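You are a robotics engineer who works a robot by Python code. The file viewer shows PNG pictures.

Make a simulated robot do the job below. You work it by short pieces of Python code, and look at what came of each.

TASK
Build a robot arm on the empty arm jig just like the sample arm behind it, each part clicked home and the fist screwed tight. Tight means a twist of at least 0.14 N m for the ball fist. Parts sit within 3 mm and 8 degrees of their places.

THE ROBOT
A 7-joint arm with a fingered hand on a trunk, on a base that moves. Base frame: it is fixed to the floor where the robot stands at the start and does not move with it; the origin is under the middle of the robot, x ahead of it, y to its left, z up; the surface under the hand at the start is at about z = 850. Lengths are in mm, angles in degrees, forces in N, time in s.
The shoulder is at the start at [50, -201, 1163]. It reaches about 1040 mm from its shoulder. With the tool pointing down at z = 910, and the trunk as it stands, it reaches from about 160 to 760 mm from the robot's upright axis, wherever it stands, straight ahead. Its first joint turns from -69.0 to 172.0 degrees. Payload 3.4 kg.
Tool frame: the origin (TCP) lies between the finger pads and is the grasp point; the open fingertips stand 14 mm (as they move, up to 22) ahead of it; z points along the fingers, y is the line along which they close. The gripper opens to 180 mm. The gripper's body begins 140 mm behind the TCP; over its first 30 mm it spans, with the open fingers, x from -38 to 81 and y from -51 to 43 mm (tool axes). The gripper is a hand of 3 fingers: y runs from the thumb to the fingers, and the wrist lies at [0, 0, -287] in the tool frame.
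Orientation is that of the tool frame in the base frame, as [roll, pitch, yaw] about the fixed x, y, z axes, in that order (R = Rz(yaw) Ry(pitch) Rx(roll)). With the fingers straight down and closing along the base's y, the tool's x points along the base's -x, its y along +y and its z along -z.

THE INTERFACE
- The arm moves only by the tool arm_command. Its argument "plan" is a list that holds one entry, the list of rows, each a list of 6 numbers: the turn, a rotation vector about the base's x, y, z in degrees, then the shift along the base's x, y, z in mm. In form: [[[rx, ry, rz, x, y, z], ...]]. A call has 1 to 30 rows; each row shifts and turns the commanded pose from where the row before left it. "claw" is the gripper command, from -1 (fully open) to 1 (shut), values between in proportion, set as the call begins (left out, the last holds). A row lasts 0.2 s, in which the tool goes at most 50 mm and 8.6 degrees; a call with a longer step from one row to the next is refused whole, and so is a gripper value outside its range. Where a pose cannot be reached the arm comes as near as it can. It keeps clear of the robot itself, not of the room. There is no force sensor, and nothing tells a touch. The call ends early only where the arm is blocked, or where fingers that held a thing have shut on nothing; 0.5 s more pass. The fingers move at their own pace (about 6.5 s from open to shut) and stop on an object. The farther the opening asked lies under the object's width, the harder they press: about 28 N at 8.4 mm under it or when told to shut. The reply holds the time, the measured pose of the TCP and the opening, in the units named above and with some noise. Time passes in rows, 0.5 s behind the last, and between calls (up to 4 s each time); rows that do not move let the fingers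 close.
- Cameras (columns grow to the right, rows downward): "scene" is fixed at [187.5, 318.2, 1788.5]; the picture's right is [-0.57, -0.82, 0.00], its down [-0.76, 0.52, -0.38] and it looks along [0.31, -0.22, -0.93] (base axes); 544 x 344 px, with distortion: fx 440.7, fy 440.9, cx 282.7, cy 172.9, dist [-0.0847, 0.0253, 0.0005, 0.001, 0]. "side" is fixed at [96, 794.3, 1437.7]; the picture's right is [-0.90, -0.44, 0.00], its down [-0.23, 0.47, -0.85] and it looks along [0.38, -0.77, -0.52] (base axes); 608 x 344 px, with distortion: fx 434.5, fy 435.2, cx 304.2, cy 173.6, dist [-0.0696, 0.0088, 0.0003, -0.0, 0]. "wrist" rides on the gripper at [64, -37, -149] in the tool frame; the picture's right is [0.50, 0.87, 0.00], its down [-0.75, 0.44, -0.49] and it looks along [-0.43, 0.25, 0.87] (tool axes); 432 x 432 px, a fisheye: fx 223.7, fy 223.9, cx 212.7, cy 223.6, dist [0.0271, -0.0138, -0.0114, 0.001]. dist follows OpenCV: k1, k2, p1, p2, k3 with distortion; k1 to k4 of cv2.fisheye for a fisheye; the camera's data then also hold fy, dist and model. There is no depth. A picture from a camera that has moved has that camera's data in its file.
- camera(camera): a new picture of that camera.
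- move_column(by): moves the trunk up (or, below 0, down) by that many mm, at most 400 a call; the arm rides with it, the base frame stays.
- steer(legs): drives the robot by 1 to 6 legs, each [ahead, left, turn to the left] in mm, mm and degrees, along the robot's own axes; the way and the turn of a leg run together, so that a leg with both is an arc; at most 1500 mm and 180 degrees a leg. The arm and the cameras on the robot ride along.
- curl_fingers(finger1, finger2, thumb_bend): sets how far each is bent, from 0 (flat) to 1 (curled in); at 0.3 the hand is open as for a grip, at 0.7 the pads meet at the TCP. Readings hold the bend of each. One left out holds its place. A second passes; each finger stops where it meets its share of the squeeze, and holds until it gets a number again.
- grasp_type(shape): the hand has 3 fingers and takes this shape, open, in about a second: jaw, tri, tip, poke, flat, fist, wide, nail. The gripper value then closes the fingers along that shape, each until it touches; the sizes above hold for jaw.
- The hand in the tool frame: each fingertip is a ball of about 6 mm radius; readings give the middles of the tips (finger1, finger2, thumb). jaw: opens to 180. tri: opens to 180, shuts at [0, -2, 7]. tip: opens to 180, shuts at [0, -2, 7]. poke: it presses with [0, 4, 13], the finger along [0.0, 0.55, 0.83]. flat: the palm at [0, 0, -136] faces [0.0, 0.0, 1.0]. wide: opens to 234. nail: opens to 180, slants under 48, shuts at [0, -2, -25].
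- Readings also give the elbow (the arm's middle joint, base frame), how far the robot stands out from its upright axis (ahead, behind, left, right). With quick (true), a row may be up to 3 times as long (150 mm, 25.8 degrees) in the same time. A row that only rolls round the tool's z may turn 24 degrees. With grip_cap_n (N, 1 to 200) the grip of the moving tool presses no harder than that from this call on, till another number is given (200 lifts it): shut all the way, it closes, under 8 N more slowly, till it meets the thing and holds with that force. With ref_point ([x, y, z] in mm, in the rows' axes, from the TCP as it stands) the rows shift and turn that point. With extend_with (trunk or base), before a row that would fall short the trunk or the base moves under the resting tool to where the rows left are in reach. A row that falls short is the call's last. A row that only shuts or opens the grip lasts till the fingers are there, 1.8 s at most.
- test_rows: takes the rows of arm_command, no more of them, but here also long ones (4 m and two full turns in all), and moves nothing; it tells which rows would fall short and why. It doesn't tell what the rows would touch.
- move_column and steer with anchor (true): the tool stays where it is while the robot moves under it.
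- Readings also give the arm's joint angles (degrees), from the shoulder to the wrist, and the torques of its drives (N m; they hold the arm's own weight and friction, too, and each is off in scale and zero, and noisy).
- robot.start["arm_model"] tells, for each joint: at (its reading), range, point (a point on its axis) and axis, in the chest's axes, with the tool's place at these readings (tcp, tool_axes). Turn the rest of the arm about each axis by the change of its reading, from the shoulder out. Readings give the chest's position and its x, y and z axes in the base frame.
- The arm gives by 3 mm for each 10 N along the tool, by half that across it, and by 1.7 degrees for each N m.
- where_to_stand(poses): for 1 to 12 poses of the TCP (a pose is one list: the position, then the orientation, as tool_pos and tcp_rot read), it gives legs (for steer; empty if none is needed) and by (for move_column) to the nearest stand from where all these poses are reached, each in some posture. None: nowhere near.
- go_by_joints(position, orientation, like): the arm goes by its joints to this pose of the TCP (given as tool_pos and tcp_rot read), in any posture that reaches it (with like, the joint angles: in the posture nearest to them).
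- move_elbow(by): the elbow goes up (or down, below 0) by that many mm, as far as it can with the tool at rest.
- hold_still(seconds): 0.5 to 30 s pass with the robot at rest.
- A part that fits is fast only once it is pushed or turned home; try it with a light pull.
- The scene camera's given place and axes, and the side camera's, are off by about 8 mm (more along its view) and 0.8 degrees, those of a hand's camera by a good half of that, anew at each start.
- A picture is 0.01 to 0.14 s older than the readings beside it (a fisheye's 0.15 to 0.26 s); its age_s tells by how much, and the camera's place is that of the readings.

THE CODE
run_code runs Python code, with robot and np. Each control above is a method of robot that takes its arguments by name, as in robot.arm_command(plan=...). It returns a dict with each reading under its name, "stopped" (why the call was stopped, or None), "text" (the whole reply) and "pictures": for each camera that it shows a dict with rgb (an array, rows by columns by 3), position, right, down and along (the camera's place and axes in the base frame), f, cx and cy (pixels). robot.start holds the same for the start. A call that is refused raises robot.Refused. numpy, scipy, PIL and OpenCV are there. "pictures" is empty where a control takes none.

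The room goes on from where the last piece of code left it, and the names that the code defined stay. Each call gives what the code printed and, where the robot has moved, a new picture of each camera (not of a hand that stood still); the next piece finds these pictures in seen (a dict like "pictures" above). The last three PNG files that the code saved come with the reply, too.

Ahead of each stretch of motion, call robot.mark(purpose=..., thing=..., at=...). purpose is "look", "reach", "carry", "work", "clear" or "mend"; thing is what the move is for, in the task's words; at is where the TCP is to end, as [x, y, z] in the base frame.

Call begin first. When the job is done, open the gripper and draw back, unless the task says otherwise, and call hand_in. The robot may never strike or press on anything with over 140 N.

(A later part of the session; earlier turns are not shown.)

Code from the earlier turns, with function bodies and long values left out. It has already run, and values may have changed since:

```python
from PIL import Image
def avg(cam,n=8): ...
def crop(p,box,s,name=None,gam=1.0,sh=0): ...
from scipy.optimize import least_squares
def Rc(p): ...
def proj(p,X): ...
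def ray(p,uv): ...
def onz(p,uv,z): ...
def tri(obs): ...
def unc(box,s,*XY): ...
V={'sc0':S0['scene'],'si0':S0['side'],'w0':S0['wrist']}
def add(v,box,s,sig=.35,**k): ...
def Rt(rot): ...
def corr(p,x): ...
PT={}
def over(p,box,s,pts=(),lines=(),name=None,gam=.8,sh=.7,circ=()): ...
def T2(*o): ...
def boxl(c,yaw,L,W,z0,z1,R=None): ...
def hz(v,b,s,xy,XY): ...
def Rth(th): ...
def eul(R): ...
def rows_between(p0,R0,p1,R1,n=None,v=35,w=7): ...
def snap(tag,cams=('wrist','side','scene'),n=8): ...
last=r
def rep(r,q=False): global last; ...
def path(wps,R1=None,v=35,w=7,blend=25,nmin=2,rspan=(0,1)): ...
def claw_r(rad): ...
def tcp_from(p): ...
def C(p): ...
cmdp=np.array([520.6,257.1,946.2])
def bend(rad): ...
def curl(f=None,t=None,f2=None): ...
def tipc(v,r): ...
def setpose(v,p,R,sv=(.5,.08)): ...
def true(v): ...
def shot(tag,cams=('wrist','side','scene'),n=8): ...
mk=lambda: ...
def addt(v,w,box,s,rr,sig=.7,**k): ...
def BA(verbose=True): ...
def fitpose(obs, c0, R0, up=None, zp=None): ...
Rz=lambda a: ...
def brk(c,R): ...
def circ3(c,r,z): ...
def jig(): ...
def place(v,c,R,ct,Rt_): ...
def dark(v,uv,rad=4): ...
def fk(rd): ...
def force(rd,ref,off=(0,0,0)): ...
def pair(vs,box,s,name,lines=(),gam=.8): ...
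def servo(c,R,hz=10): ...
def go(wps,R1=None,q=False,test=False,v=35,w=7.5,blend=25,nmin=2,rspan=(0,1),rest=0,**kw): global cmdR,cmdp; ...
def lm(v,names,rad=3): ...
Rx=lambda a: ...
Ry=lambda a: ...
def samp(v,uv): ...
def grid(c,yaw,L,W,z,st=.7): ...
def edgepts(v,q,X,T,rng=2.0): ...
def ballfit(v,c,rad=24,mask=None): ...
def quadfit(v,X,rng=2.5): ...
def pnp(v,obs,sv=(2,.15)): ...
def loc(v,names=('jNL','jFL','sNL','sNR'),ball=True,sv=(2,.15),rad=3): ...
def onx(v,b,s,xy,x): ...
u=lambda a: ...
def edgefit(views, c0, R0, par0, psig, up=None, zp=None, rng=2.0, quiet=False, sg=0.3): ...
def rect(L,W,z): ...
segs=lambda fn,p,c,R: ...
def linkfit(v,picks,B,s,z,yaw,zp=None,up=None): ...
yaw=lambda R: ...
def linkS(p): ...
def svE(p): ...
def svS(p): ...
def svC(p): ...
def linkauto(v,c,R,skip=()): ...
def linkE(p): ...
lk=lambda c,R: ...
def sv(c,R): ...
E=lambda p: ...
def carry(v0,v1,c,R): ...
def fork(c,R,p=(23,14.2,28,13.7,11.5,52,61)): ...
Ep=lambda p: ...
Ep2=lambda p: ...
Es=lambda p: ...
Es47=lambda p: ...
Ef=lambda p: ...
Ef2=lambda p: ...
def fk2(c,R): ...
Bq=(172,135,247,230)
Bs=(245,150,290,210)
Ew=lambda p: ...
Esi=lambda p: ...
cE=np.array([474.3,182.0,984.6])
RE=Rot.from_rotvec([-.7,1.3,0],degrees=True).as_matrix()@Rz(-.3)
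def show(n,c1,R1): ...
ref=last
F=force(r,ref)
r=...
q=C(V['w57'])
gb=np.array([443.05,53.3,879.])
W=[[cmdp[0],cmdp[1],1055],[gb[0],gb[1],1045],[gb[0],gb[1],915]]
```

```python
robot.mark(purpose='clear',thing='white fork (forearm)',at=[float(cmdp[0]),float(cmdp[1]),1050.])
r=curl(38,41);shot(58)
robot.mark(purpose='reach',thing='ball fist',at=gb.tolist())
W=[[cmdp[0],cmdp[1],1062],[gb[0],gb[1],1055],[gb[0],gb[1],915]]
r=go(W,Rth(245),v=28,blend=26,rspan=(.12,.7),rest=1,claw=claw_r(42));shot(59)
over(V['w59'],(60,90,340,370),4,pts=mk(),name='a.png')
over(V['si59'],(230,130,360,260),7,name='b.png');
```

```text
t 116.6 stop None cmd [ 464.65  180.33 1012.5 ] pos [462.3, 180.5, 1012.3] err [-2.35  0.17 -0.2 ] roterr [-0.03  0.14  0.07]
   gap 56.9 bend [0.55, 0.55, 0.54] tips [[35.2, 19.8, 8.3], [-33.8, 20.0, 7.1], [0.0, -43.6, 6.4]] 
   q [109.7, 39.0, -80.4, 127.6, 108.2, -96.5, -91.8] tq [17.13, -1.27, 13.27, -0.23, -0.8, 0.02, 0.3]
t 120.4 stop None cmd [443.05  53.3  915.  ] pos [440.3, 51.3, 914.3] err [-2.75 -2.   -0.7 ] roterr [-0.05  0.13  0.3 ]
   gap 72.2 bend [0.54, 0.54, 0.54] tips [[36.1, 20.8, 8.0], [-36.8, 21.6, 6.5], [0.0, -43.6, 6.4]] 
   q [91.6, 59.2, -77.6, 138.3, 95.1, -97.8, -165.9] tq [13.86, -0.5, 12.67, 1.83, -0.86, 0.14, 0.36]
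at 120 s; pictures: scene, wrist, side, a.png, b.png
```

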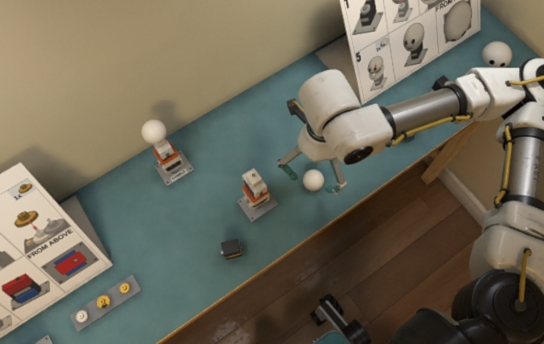

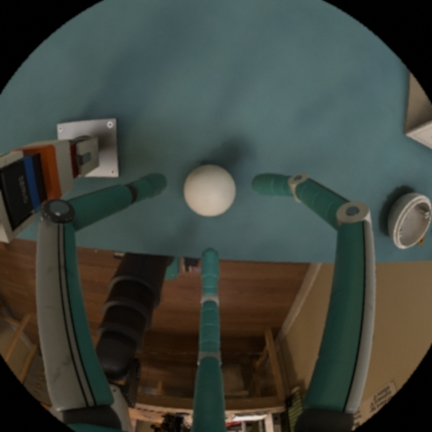

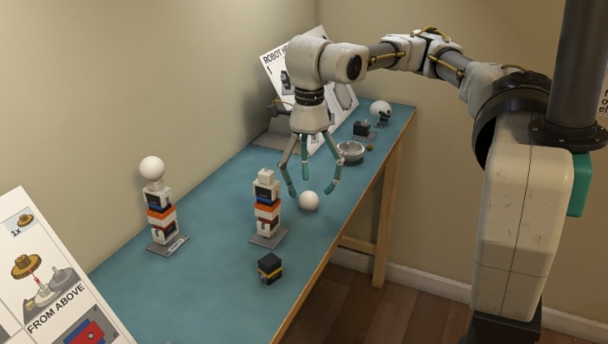

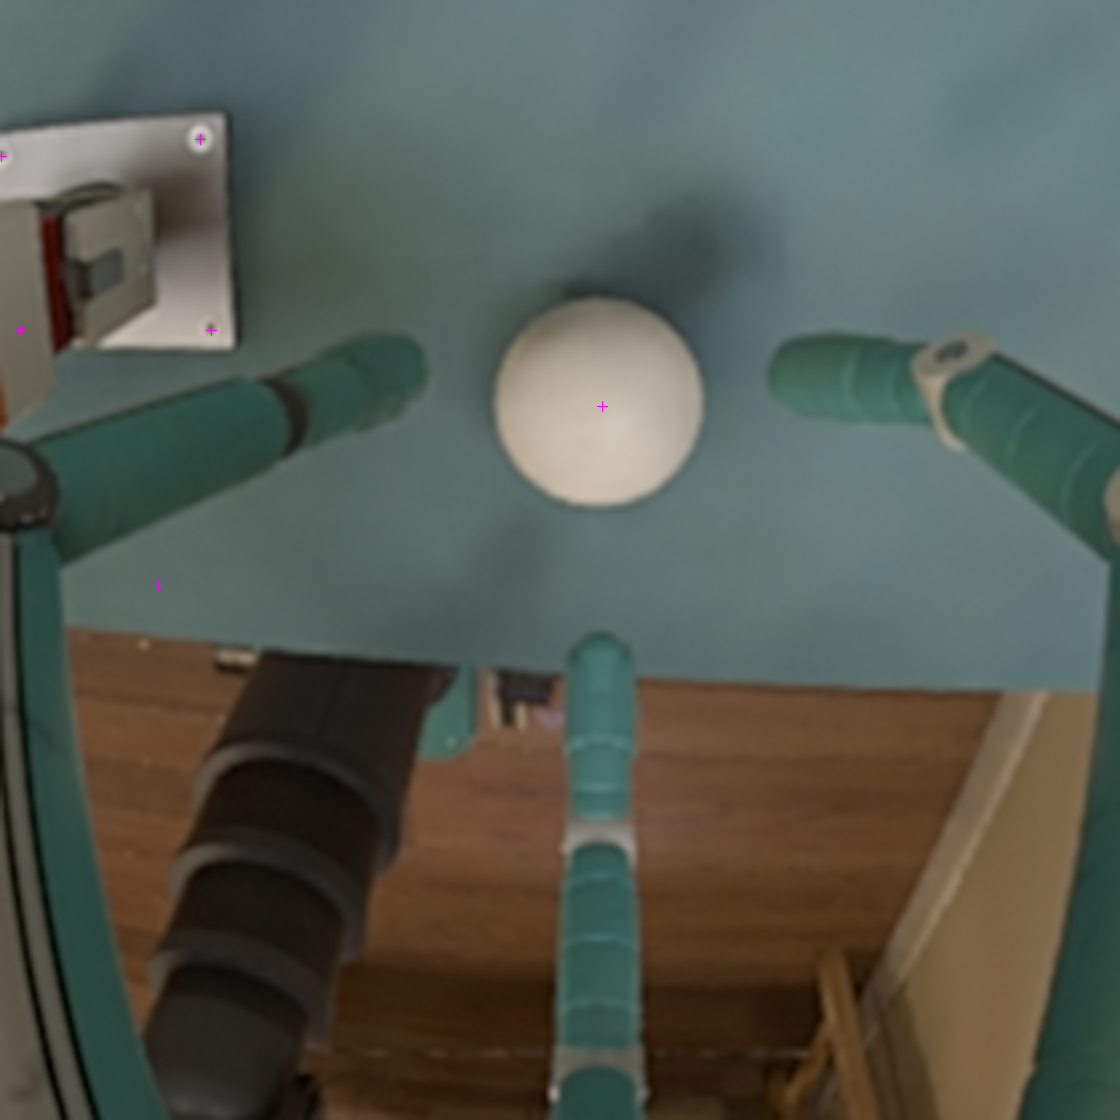

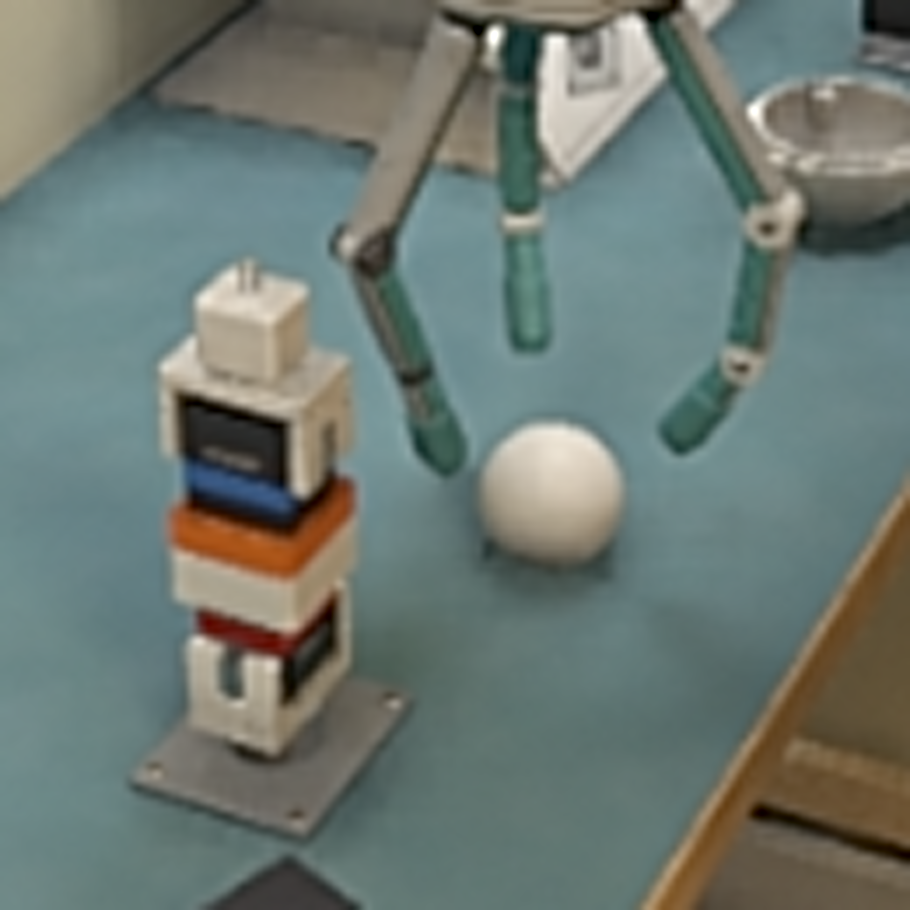

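```python
loc('w59',('jNR','jFR','jFL'),sv=(2,.15),rad=2)
a,b=true('w59');print(ballfit('w59',PT['ball'],23.3), b.T@(PT['ball']-a))
p=cmdp+(np.r_[PT['ball'][:2],879.5]-a);print(p);ref=last
r=go(p,v=8,rest=1);force(r,ref);shot(60)
loc('w60',('jNR','jFR'),sv=(2,.15),rad=2)
a,b=true('w60');print(ballfit('w60',PT['ball'],23.3), b.T@(PT['ball']-a))
tp=[(a+b@t,6) for t in np.array(last['fingertips'])]+[(PT['ball'],23.3)]
over(V['si60'],(275,175,345,230),14,circ=tp,name='b.png');
over(V['w60'],(60,120,300,290),5,circ=tp,pts=mk(),name='a.png');
```

```text
w59 true [442.97  52.31 916.97] minus cmd [-0.08 -0.99  1.97] [ 0.05 -0.06  0.02] res [ 0.9 -0.6  0.4 -0.6 -1.   0.7 -0.4  0.4]
(array([209.22, 190.06]), np.float64(23.403444170352138)) [-0.35 -0.84 46.44]
[443.14  54.25 877.53]
t 122.1 stop None cmd [443.14  54.25 877.53] pos [441.7, 53.2, 877.7] err [-1.44 -1.05  0.17] roterr [0.04 0.09 0.3 ]
   gap 72.2 bend [0.54, 0.54, 0.54] tips [[36.1, 20.8, 8.0], [-36.8, 21.6, 6.5], [0.0, -43.6, 6.4]] 
   q [89.1, 59.5, -81.6, 138.8, 89.5, -94.5, -166.0] tq [13.72, 0.67, 12.72, 2.38, -0.88, 0.14, 0.28]
   force on hand [ 0.19  0.14 -0.32] dq7 torque -0.08 fk shift [ -0.17   1.45 -34.93]
w60 true [443.39  54.78 879.12] minus cmd [0.25 0.53 1.58] [-0.03 -0.05  0.  ] res [ 1.   0.3 -0.7 -0.6 -0.3  0.2]
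(array([211.84, 208.69]), np.float64(23.39299043386883)) [0.33 1.51 8.59]
at 122 s; pictures: scene, wrist, side, b.png, a.png
```

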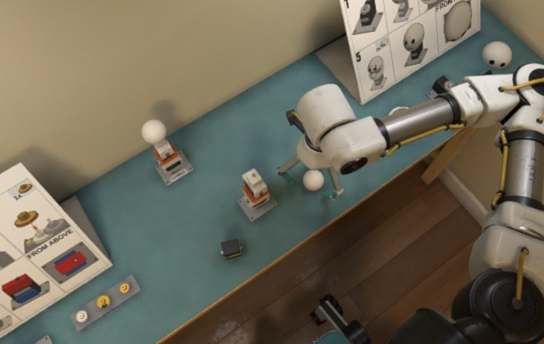

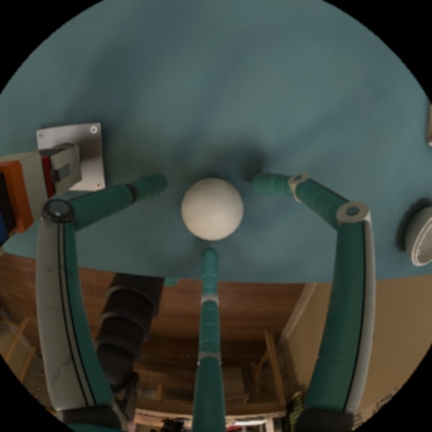

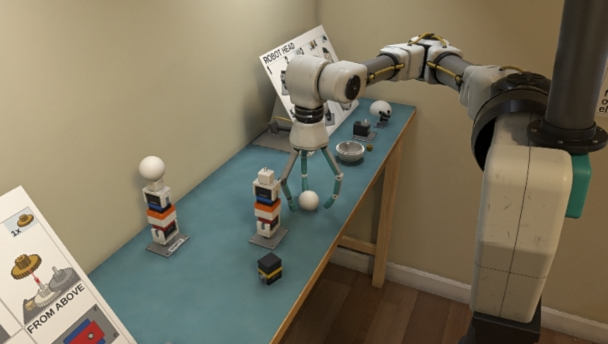

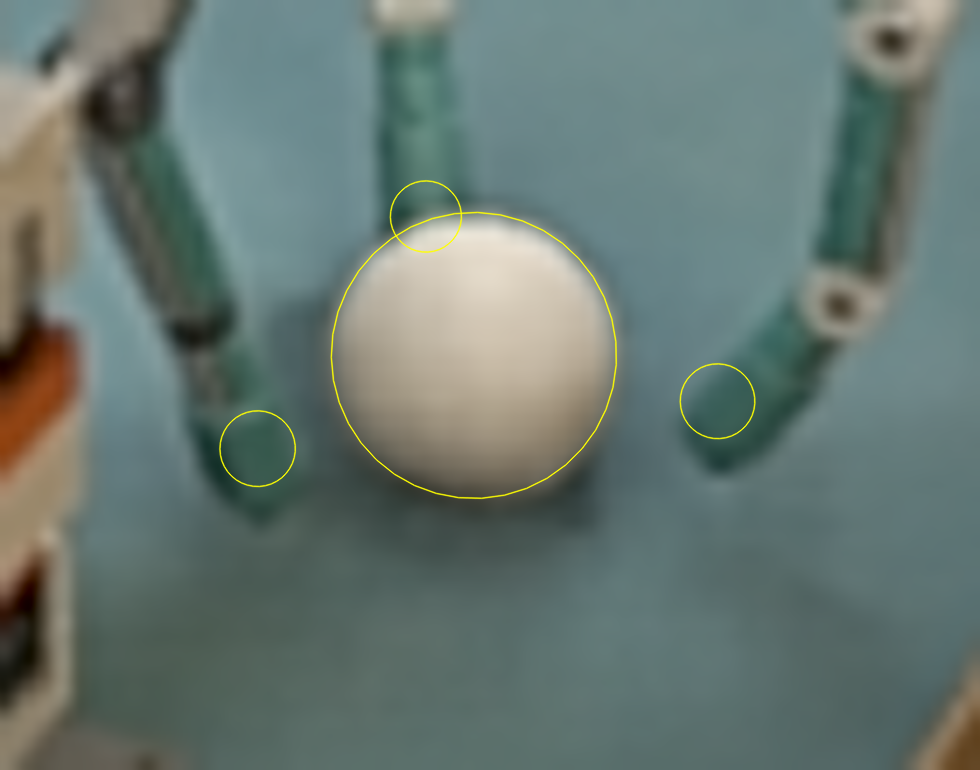

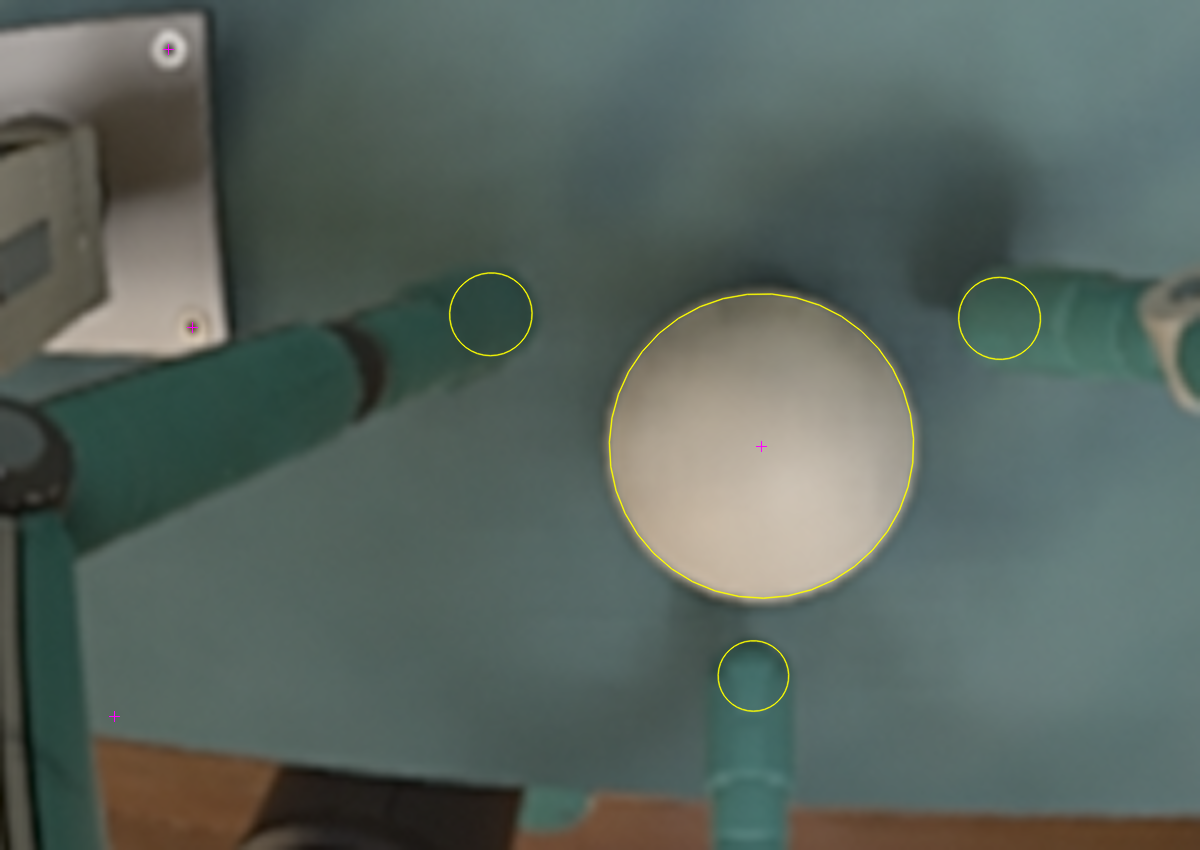

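```python
ref=last
r=robot.arm_command(plan=[[[0,0,0,0,0,0]]],claw=1,grip_cap_n=8);rep(r);force(r,ref);print(r['text']);shot(61)
V['w61']['vc']=V['w60']['vc']
a,b=true('w61');print(ballfit('w61',PT['ball'],23.3))
tp=[(a+b@t,6) for t in np.array(last['fingertips'])]+[(PT['ball'],23.3)]
over(V['si61'],(275,175,345,230),14,circ=tp,name='b.png');
over(V['w61'],(60,120,300,290),5,circ=tp,pts=mk(),name='a.png');
```

```text
t 123.9 stop None cmd [443.14  54.25 877.53] pos [441.8, 53.2, 877.6] err [-1.34 -1.05  0.07] roterr [0.04 0.09 0.3 ]
   gap 42.0 bend [0.61, 0.61, 0.6] tips [[21.5, 13.1, 6.4], [-23.9, 12.9, 7.0], [0.5, -26.3, 6.1]] 
   q [89.1, 59.5, -81.6, 138.8, 89.5, -94.5, -166.0] tq [14.14, 0.26, 13.26, 2.17, -0.85, 0.08, 0.32]
   force on hand [ 0.38  0.07 -1.53] dq7 torque 0.04 fk shift [-0.02  0.   -0.04]
time_s: 123.9
tool_pos: [441.8, 53.2, 877.6]
tcp_rot: [-180.0, 0.1, -24.7]
finger_gap: 42.0
shape: jaw
bend: [0.61, 0.61, 0.6]
fingertips: [[21.5, 13.1, 6.4], [-23.9, 12.9, 7.0], [0.5, -26.3, 6.1]]
joint angles: [89.1, 59.5, -81.6, 138.8, 89.5, -94.5, -166.0]
joint torques: [14.14, 0.26, 13.26, 2.17, -0.85, 0.08, 0.32]
elbow: [272.4, -272.3, 1141.4]
joints allow a turn about the tool's z of: [330.0, 0.0]
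trunk travel left (down, up): [-271.0, 272.0]
robot x, y, heading: [-3.1, 241.7, 0.3]
stands out: [539.0, 263.0, 252.0, 593.0]
chest position: [33.7, 238.2, 1162.8]
chest axes: [[0.9945, 0.0042, -0.1047], [-0.0037, 1.0, 0.0046], [0.1047, -0.0042, 0.9945]]
(array([209.78, 211.99]), np.float64(23.861704775436756))
at 124 s; pictures: scene, wrist, side, b.png, a.png
```

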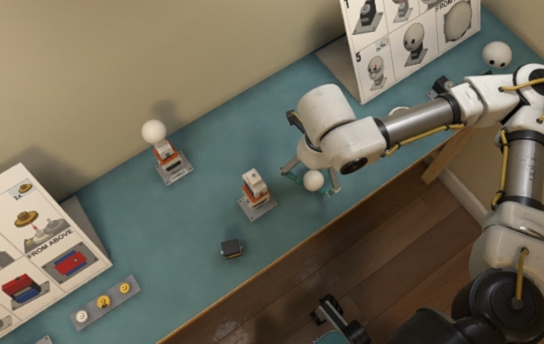

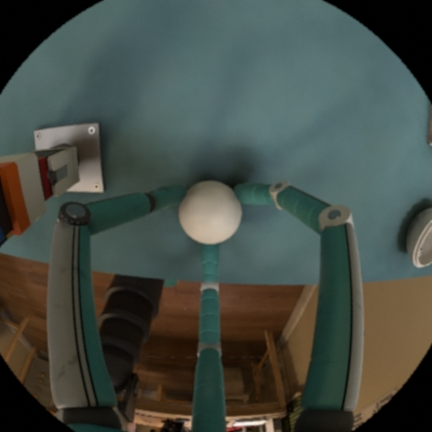

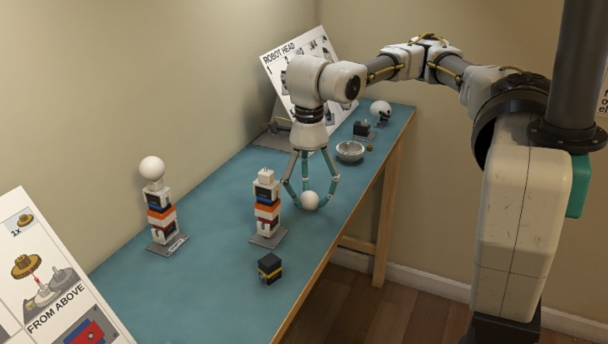

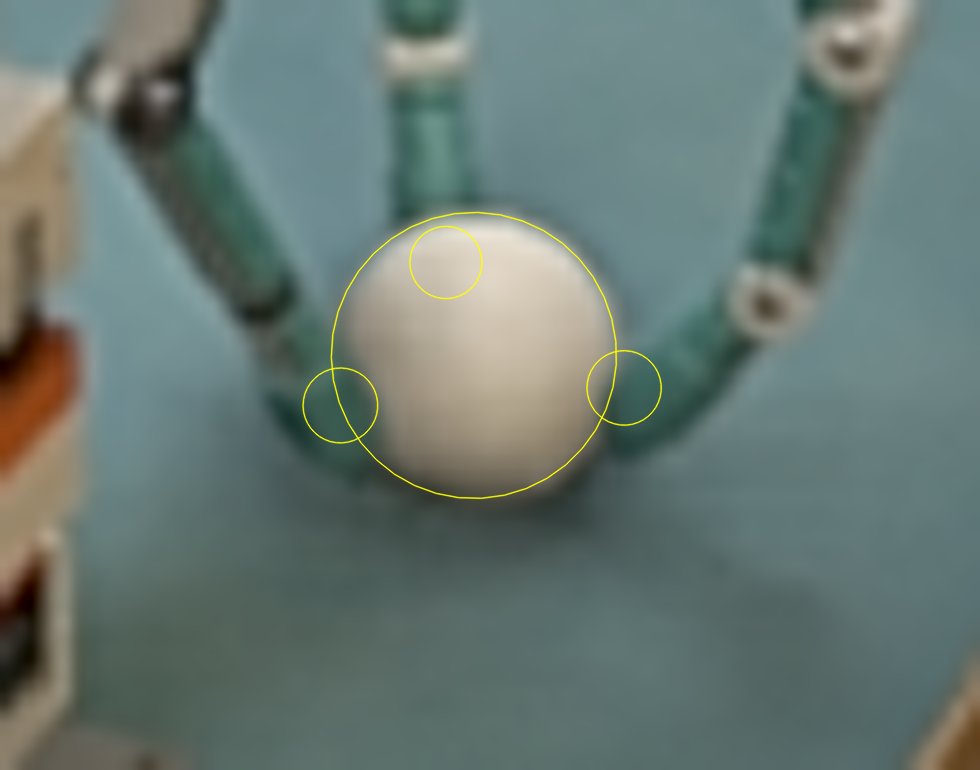

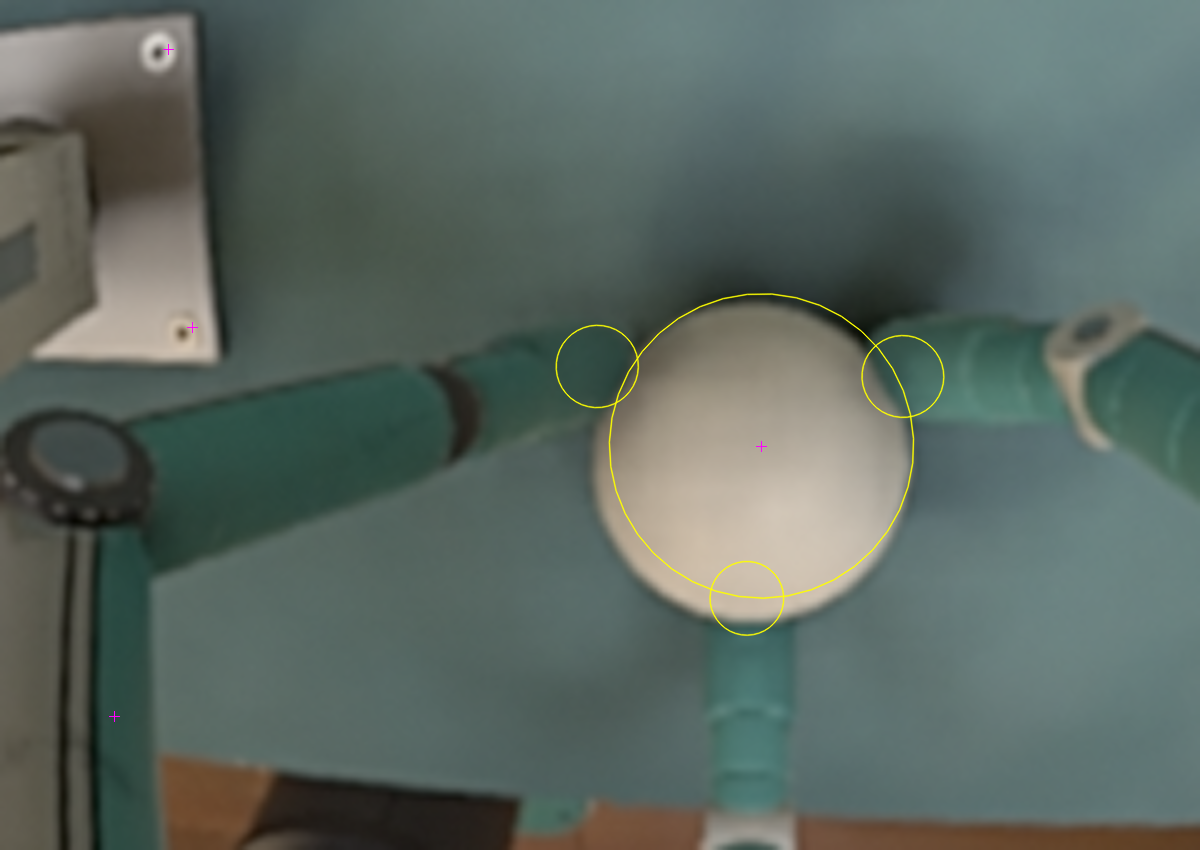

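```python
def ball3(v,c0,R=23.4):
    uv,rad=ballfit(v,np.array(c0,float),R);q=C(V[v]);D=np.linalg.norm(c0-q['position'])*R/rad
    d=ray(q,np.array([uv]))[0];c=q['position']+d/np.linalg.norm(d)*D
    uv,rad=ballfit(v,c,R);D*=R/rad;d=ray(q,np.array([uv]))[0];c=q['position']+d/np.linalg.norm(d)*D
    a,b=true(v);print('ball',c,'in tool',b.T@(c-a));return c,b.T@(c-a)
loc('w61',('jNR','jFR','jFL'),ball=False,sv=(2,.15),rad=4)
cb_,bt=ball3('w61',PT['ball']+[0,0,1])
S=np.array([474.0,182.4,1019.5])
R=Rth(250)
p=S+[0,0,27.5]-R@bt;print(p)
robot.mark(purpose='carry',thing='ball fist',at=[float(p[0]),float(p[1]),1043.])
W=[[cmdp[0],cmdp[1],1072],[p[0],p[1],1076],p]
go(W,R,v=30,blend=40,rspan=(.6,1),rest=1,test=True)
```

```text
w61 true [443.99  53.82 876.65] minus cmd [ 0.84 -0.44 -0.88] [ 0.15 -0.15  0.15] res [ 0.8 -1.1  0.2  0.8 -1.1  0.3]
ball [442.75  53.74 872.1 ] in tool [-1.1   0.61  4.55]
[ 475.24  182.59 1051.55]
every row is in reach
fingertips at the last pose, as now bent (base frame): [[488.0, 162.0, 1044.0], [445.0, 177.0, 1044.0], [481.0, 206.0, 1045.0]]
at 124 s; pictures: scene, wrist, side
```

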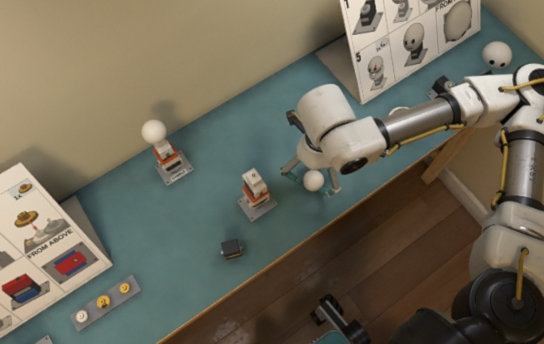

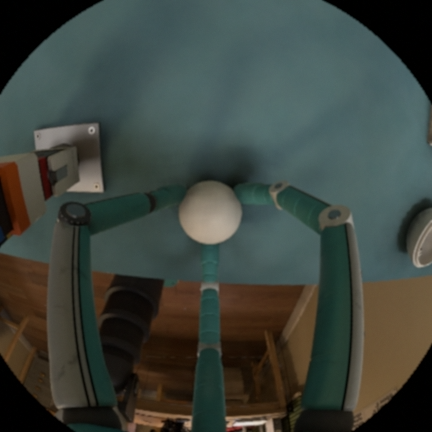

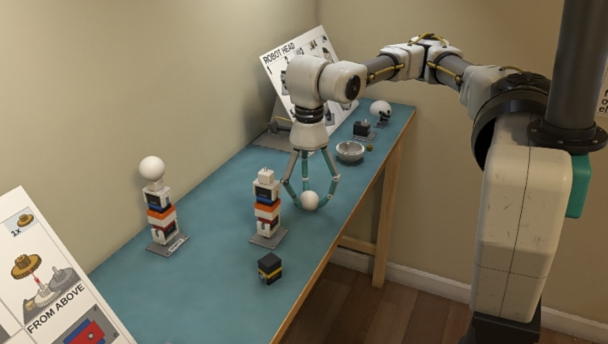

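```python
p=np.array([474.4,182.4,1054.]);W=[[cmdp[0],cmdp[1],1072],[p[0],p[1],1076],p]
r=go(W,R,v=30,blend=40,rspan=(.6,1),rest=1);shot(62)
over(V['w62'],(60,60,340,340),4,pts=mk()+[S],lines=fk2(np.r_[474.1,182.3,957.],Rz(.3))[1:2],name='a.png')
over(V['si62'],(230,125,300,205),13,pts=[S],name='b.png');
```

```text
t 127.2 stop None cmd [ 474.4  182.4 1054. ] pos [471.2, 179.6, 1052.3] err [-3.2 -2.8 -1.7] roterr [ 0.32 -0.01 -0.  ]
   gap 41.2 bend [0.61, 0.61, 0.61] tips [[21.5, 13.1, 6.4], [-22.3, 13.1, 7.0], [0.0, -25.7, 6.6]] 
   q [106.9, 36.0, -72.4, 121.7, 110.9, -105.1, -160.0] tq [18.05, -2.02, 13.24, 0.09, -0.85, 0.14, 0.34]
at 127 s; pictures: scene, wrist, side, a.png, b.png
```

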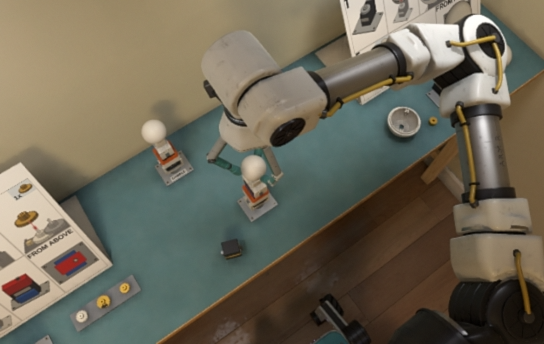

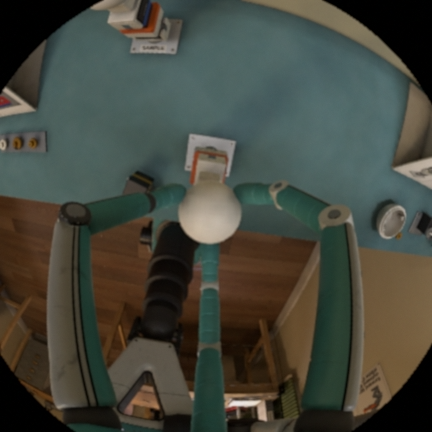

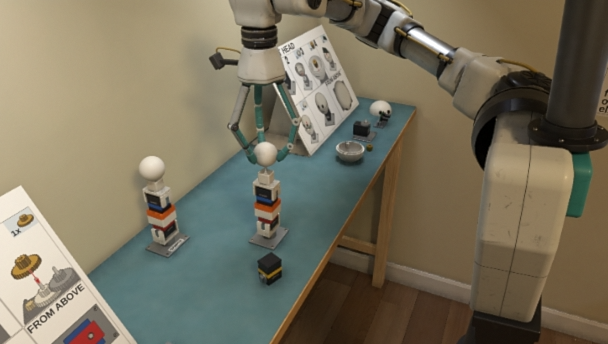

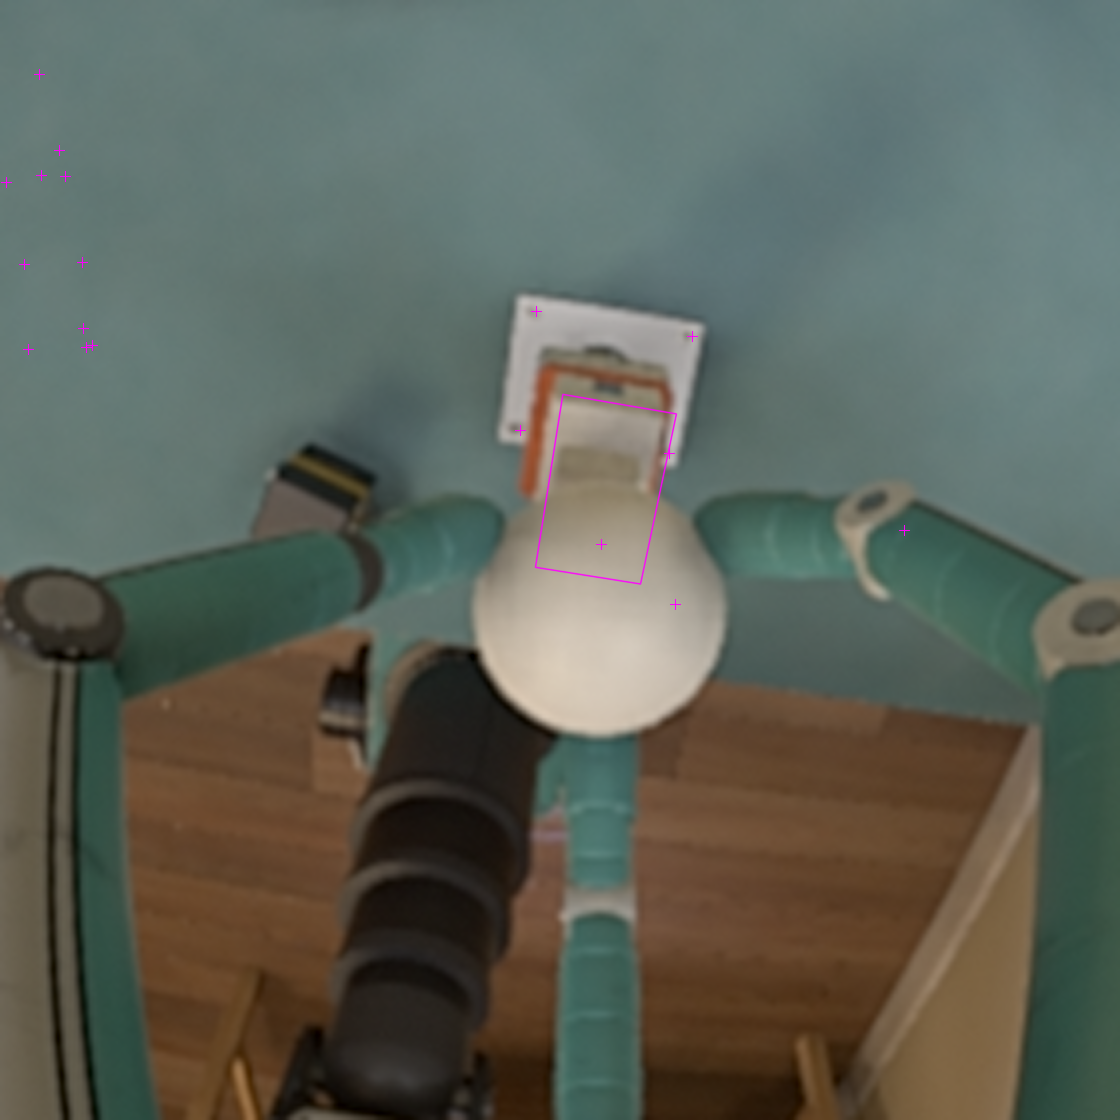

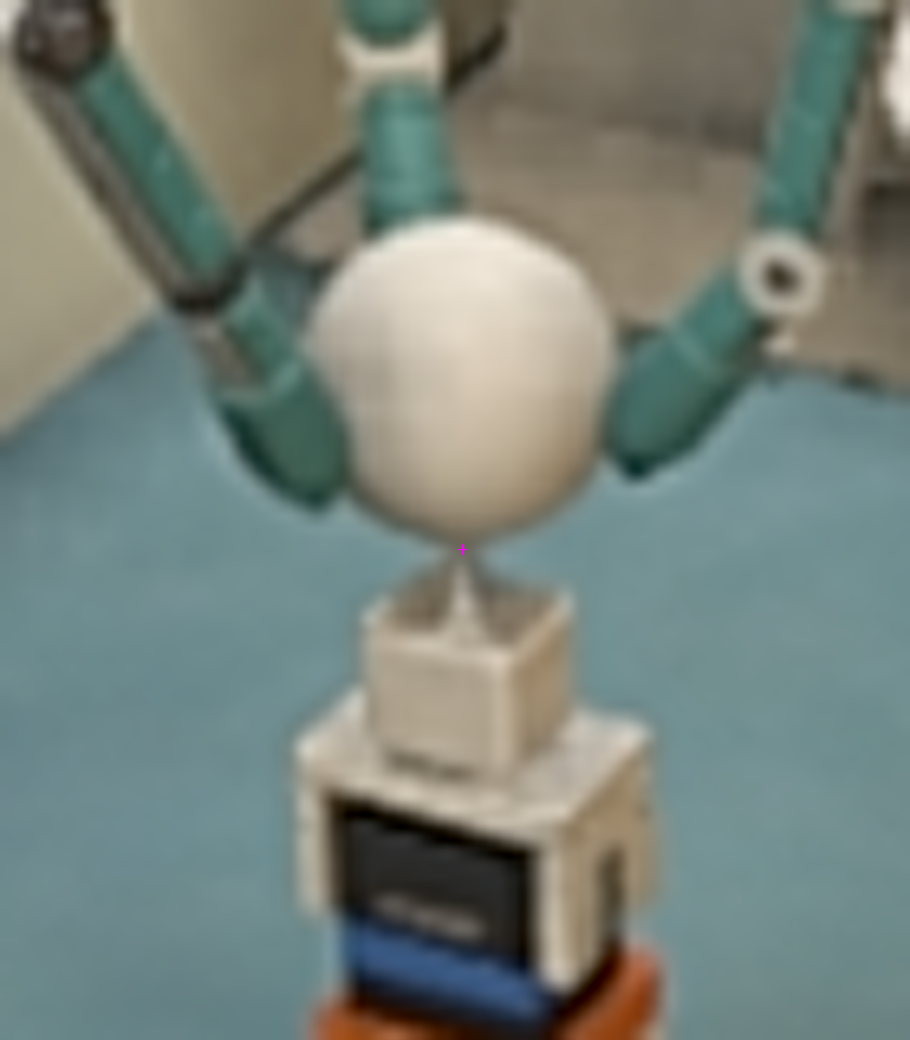

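```python
loc('w62',('jFL','jFR','jNL','sNR','sNL'),ball=False,sv=(2,.15),rad=2)
c0=np.array([474,181,1047.5])
cw,bt=ball3('w62',c0)
def ballN(n,c0,cams=('w','si','sc')):
    O=[]
    for k in cams:
        v='%s%d'%(k,n);uv,rad=ballfit(v,c0,23.3);O.append((v,uv,rad))
    def f(x): return np.concatenate([(proj(C(V[v]),x)[0]-uv)*(1 if v[0]!='w' else .7) for v,uv,_ in O])
    s=least_squares(f,c0);print('ball',s.x,'res',s.fun.round(2),'rad',[round(o[2],1) for o in O]);return s.x
cN=ballN(62,c0);cS=ballN(62,c0,('si','sc'))
Fk=fk2(np.r_[474.1,182.3,957.],Rz(.3));ax=[np.array([[474.1,182.3,1010],[474.1,182.3,1019.5]])]
Ft=[Fk[1],Fk[7]]+ax
Bs2=(248,138,284,192);Bc2=(236,150,272,204)
Image.fromarray(np.hstack([over(V['si59'],Bs2,18,lines=Ft),over(V['si62'],Bs2,18,lines=Ft,circ=[(np.r_[474.1,182.3,cN[2]],23.3)])])).save('a.png')
Image.fromarray(np.hstack([over(V['sc59'],Bc2,18,lines=Ft),over(V['sc62'],Bc2,18,lines=Ft,circ=[(np.r_[474.1,182.3,cN[2]],23.3)])])).save('b.png')
Bw=(170,125,250,250)
Image.fromarray(np.hstack([over(V['w62'],Bw,8,lines=Ft+[Fk[6]],circ=[(np.r_[474.1,182.3,cN[2]],23.4)]),over(V['w62'],Bw,8,gam=1.1)])).save('c.png')
```

```text
w62 true [ 474.73  181.04 1043.61] minus cmd [  0.33  -1.36 -10.39] [0.44 0.13 1.04] res [  4.6  -0.9 -16.1 -11.1   9.8  14.9   6.1  -6.1   1.9  -7.9]
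ball [ 473.68  181.25 1039.42] in tool [-1.04  0.16  4.2 ]
ball [ 475.94  180.85 1045.01] res [ 0.71  0.59 -0.9   0.41 -0.67  0.48] rad [np.float64(22.4), np.float64(23.4), np.float64(22.1)]
ball [ 475.45  179.24 1045.35] res [-0.26 -0.07  0.21  0.15] rad [np.float64(23.4), np.float64(22.1)]
at 127 s; pictures: a.png, b.png, c.png
```

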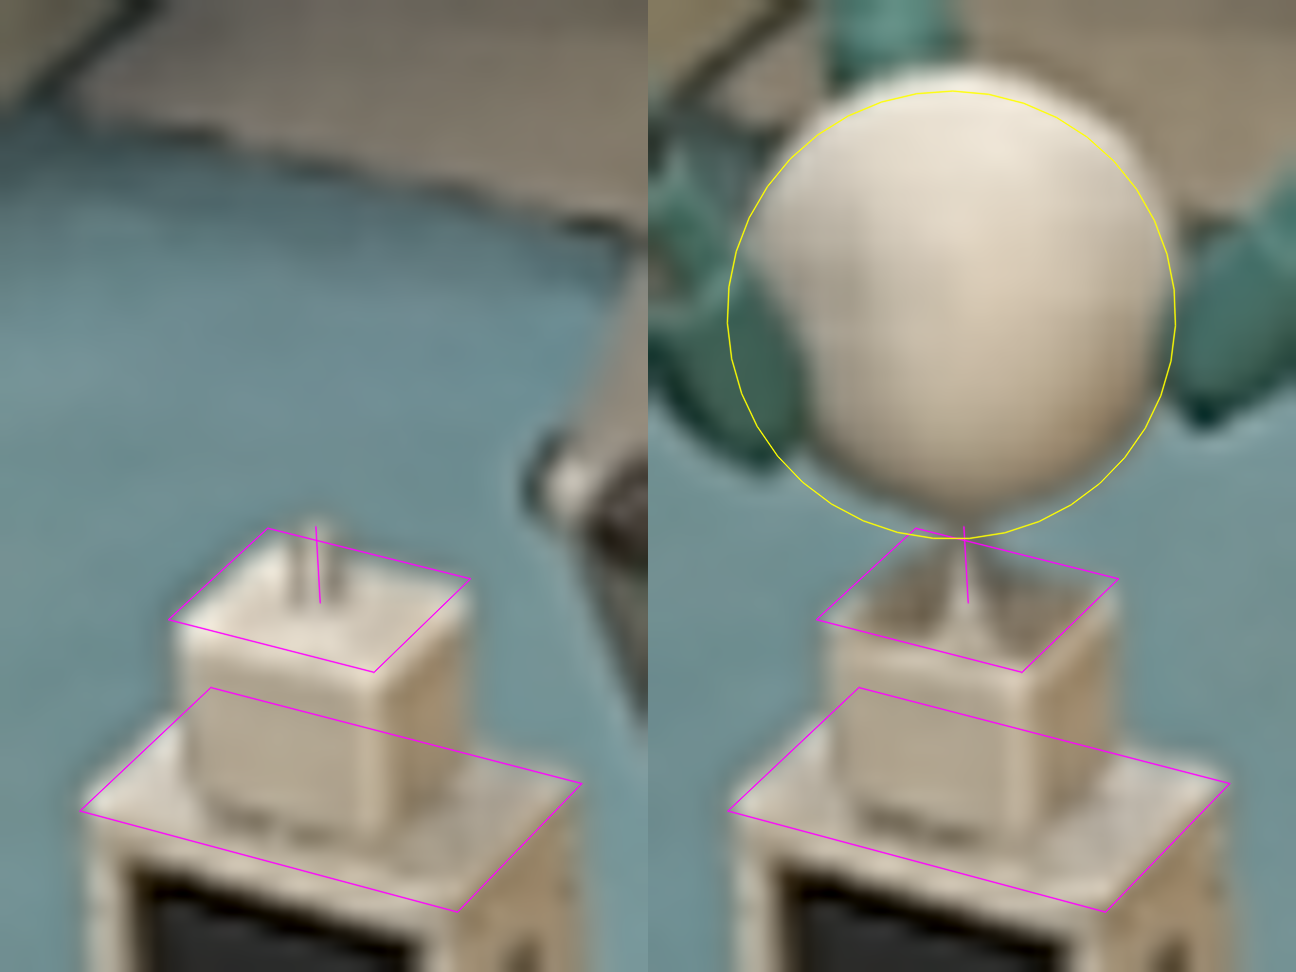

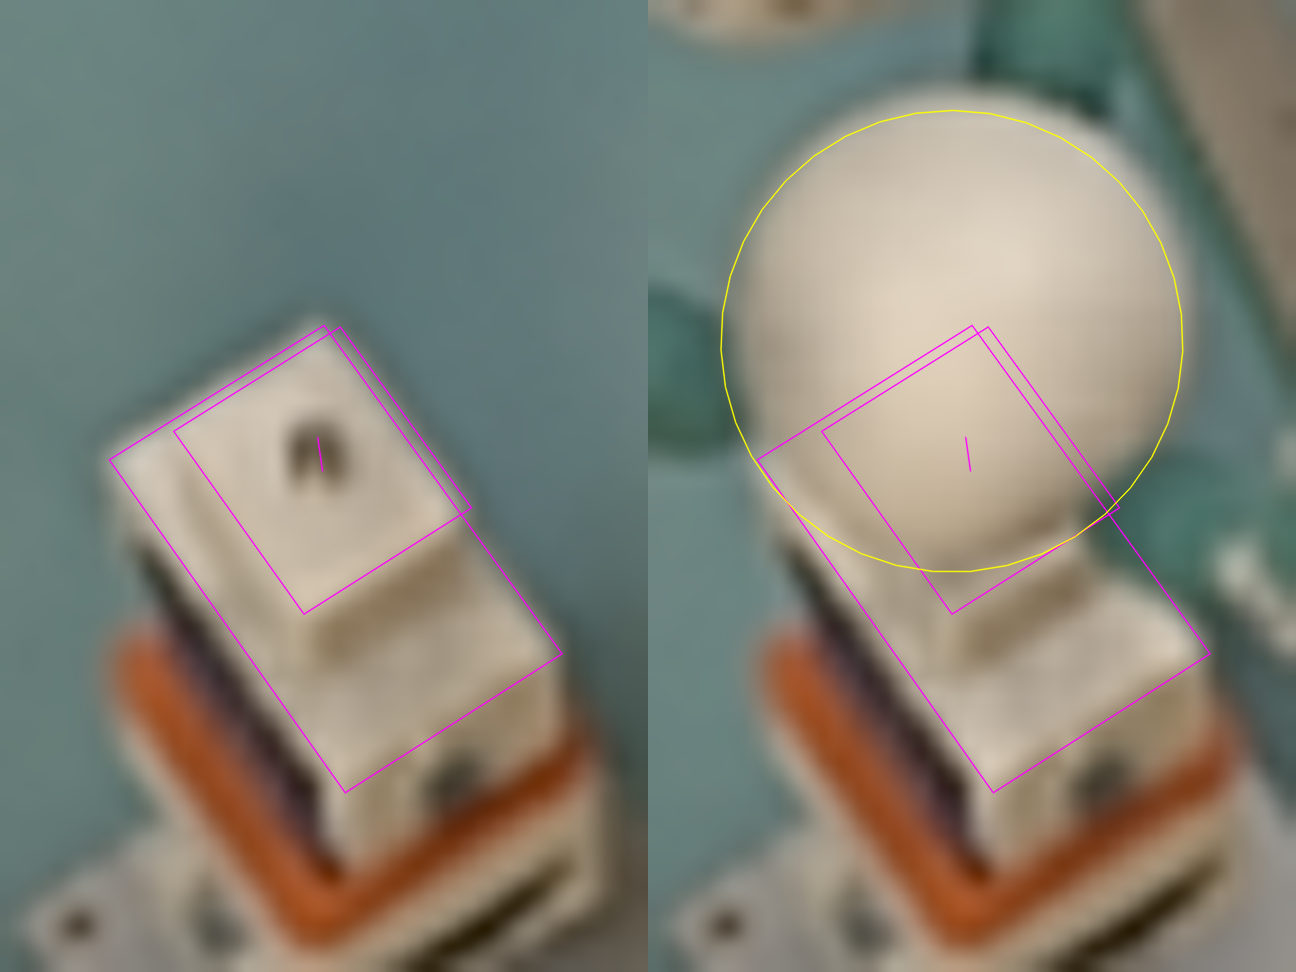

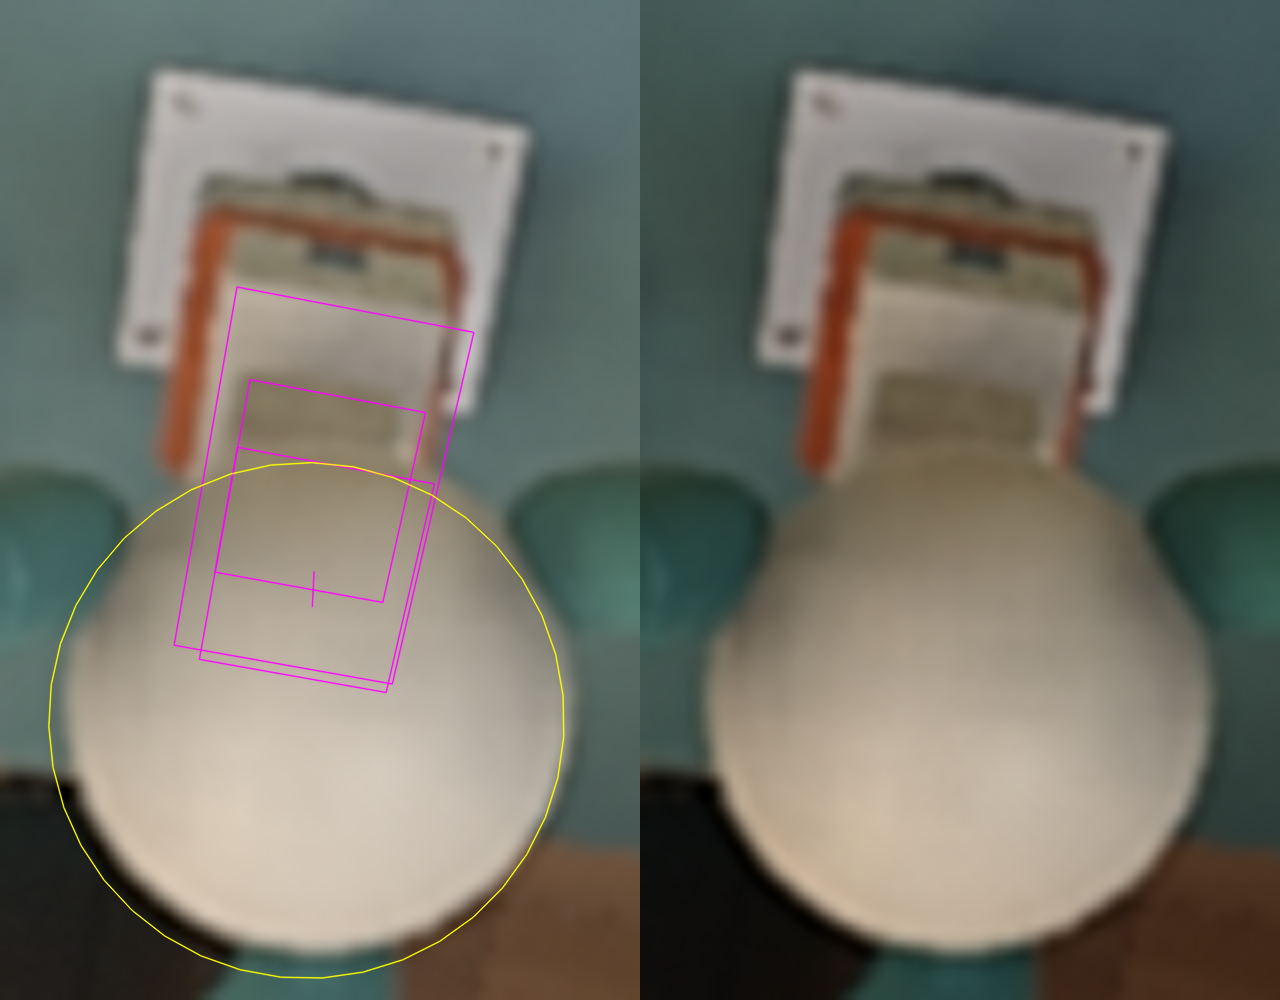

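```python
V['w62'].pop('vc',None)
PT['fFL']=np.array([474.1+23.25,182.3+13.95+.1,985.5]);PT['fFR']=np.array([474.1+23.25,182.3-13.95+.1,985.5])
o=dict(zip(('jFL','jFR','jNL','fFL','fFR'),unc(Bw,8,(184,103),(494,151),(149,335),(229,280),(447,315))))
pnp('w62',o)
o.update(lm('w62',('sNR','sNL'),2));pnp('w62',o)
c0=np.array([474.8,180.3,1047.])
cw,bt=ball3('w62',c0);cN=ballN(62,c0);cN=ballN(62,cN);cS=ballN(62,cN,('si','sc'))
Image.fromarray(np.hstack([over(V['si62'],Bs2,18,lines=Ft,circ=[(cN,23.3)]),over(V['sc62'],Bc2,18,lines=Ft,circ=[(cN,23.3)])])).save('b.png')
Image.fromarray(np.hstack([over(V['w62'],Bw,8,lines=Ft+[Fk[6]],circ=[(cN,23.4)]),over(V['w62'],Bw,8,gam=1.1)])).save('c.png')
```

```text
w62 true [ 476.05  180.34 1056.2 ] minus cmd [ 1.65 -2.06  2.2 ] [0.01 0.33 0.07] res [-0.7 -2.1 -0.9  1.1  1.2  2.3 -0.2 -2.3  1.5 -1.1]
w62 true [ 476.11  180.35 1056.52] minus cmd [ 1.71 -2.05  2.52] [0.01 0.33 0.02] res [-0.7 -1.8 -1.2  1.   1.4  2.4 -0.2 -2.3  1.4 -1.1  0.4 -0.2  0.1 -0.9]
ball [ 475.07  180.57 1052.29] in tool [-1.03  0.14  4.24]
ball [ 473.5   180.41 1047.98] res [-0.07 -0.51  0.27 -0.81  0.18  0.73] rad [np.float64(24.1), np.float64(23.4), np.float64(22.1)]
ball [ 473.5   180.41 1047.98] res [-0.06 -0.51  0.26 -0.81  0.18  0.74] rad [np.float64(24.0), np.float64(23.4), np.float64(22.1)]
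ball [ 475.46  179.24 1045.35] res [-0.26 -0.07  0.21  0.15] rad [np.float64(23.4), np.float64(22.1)]
at 127 s; pictures: b.png, c.png
```

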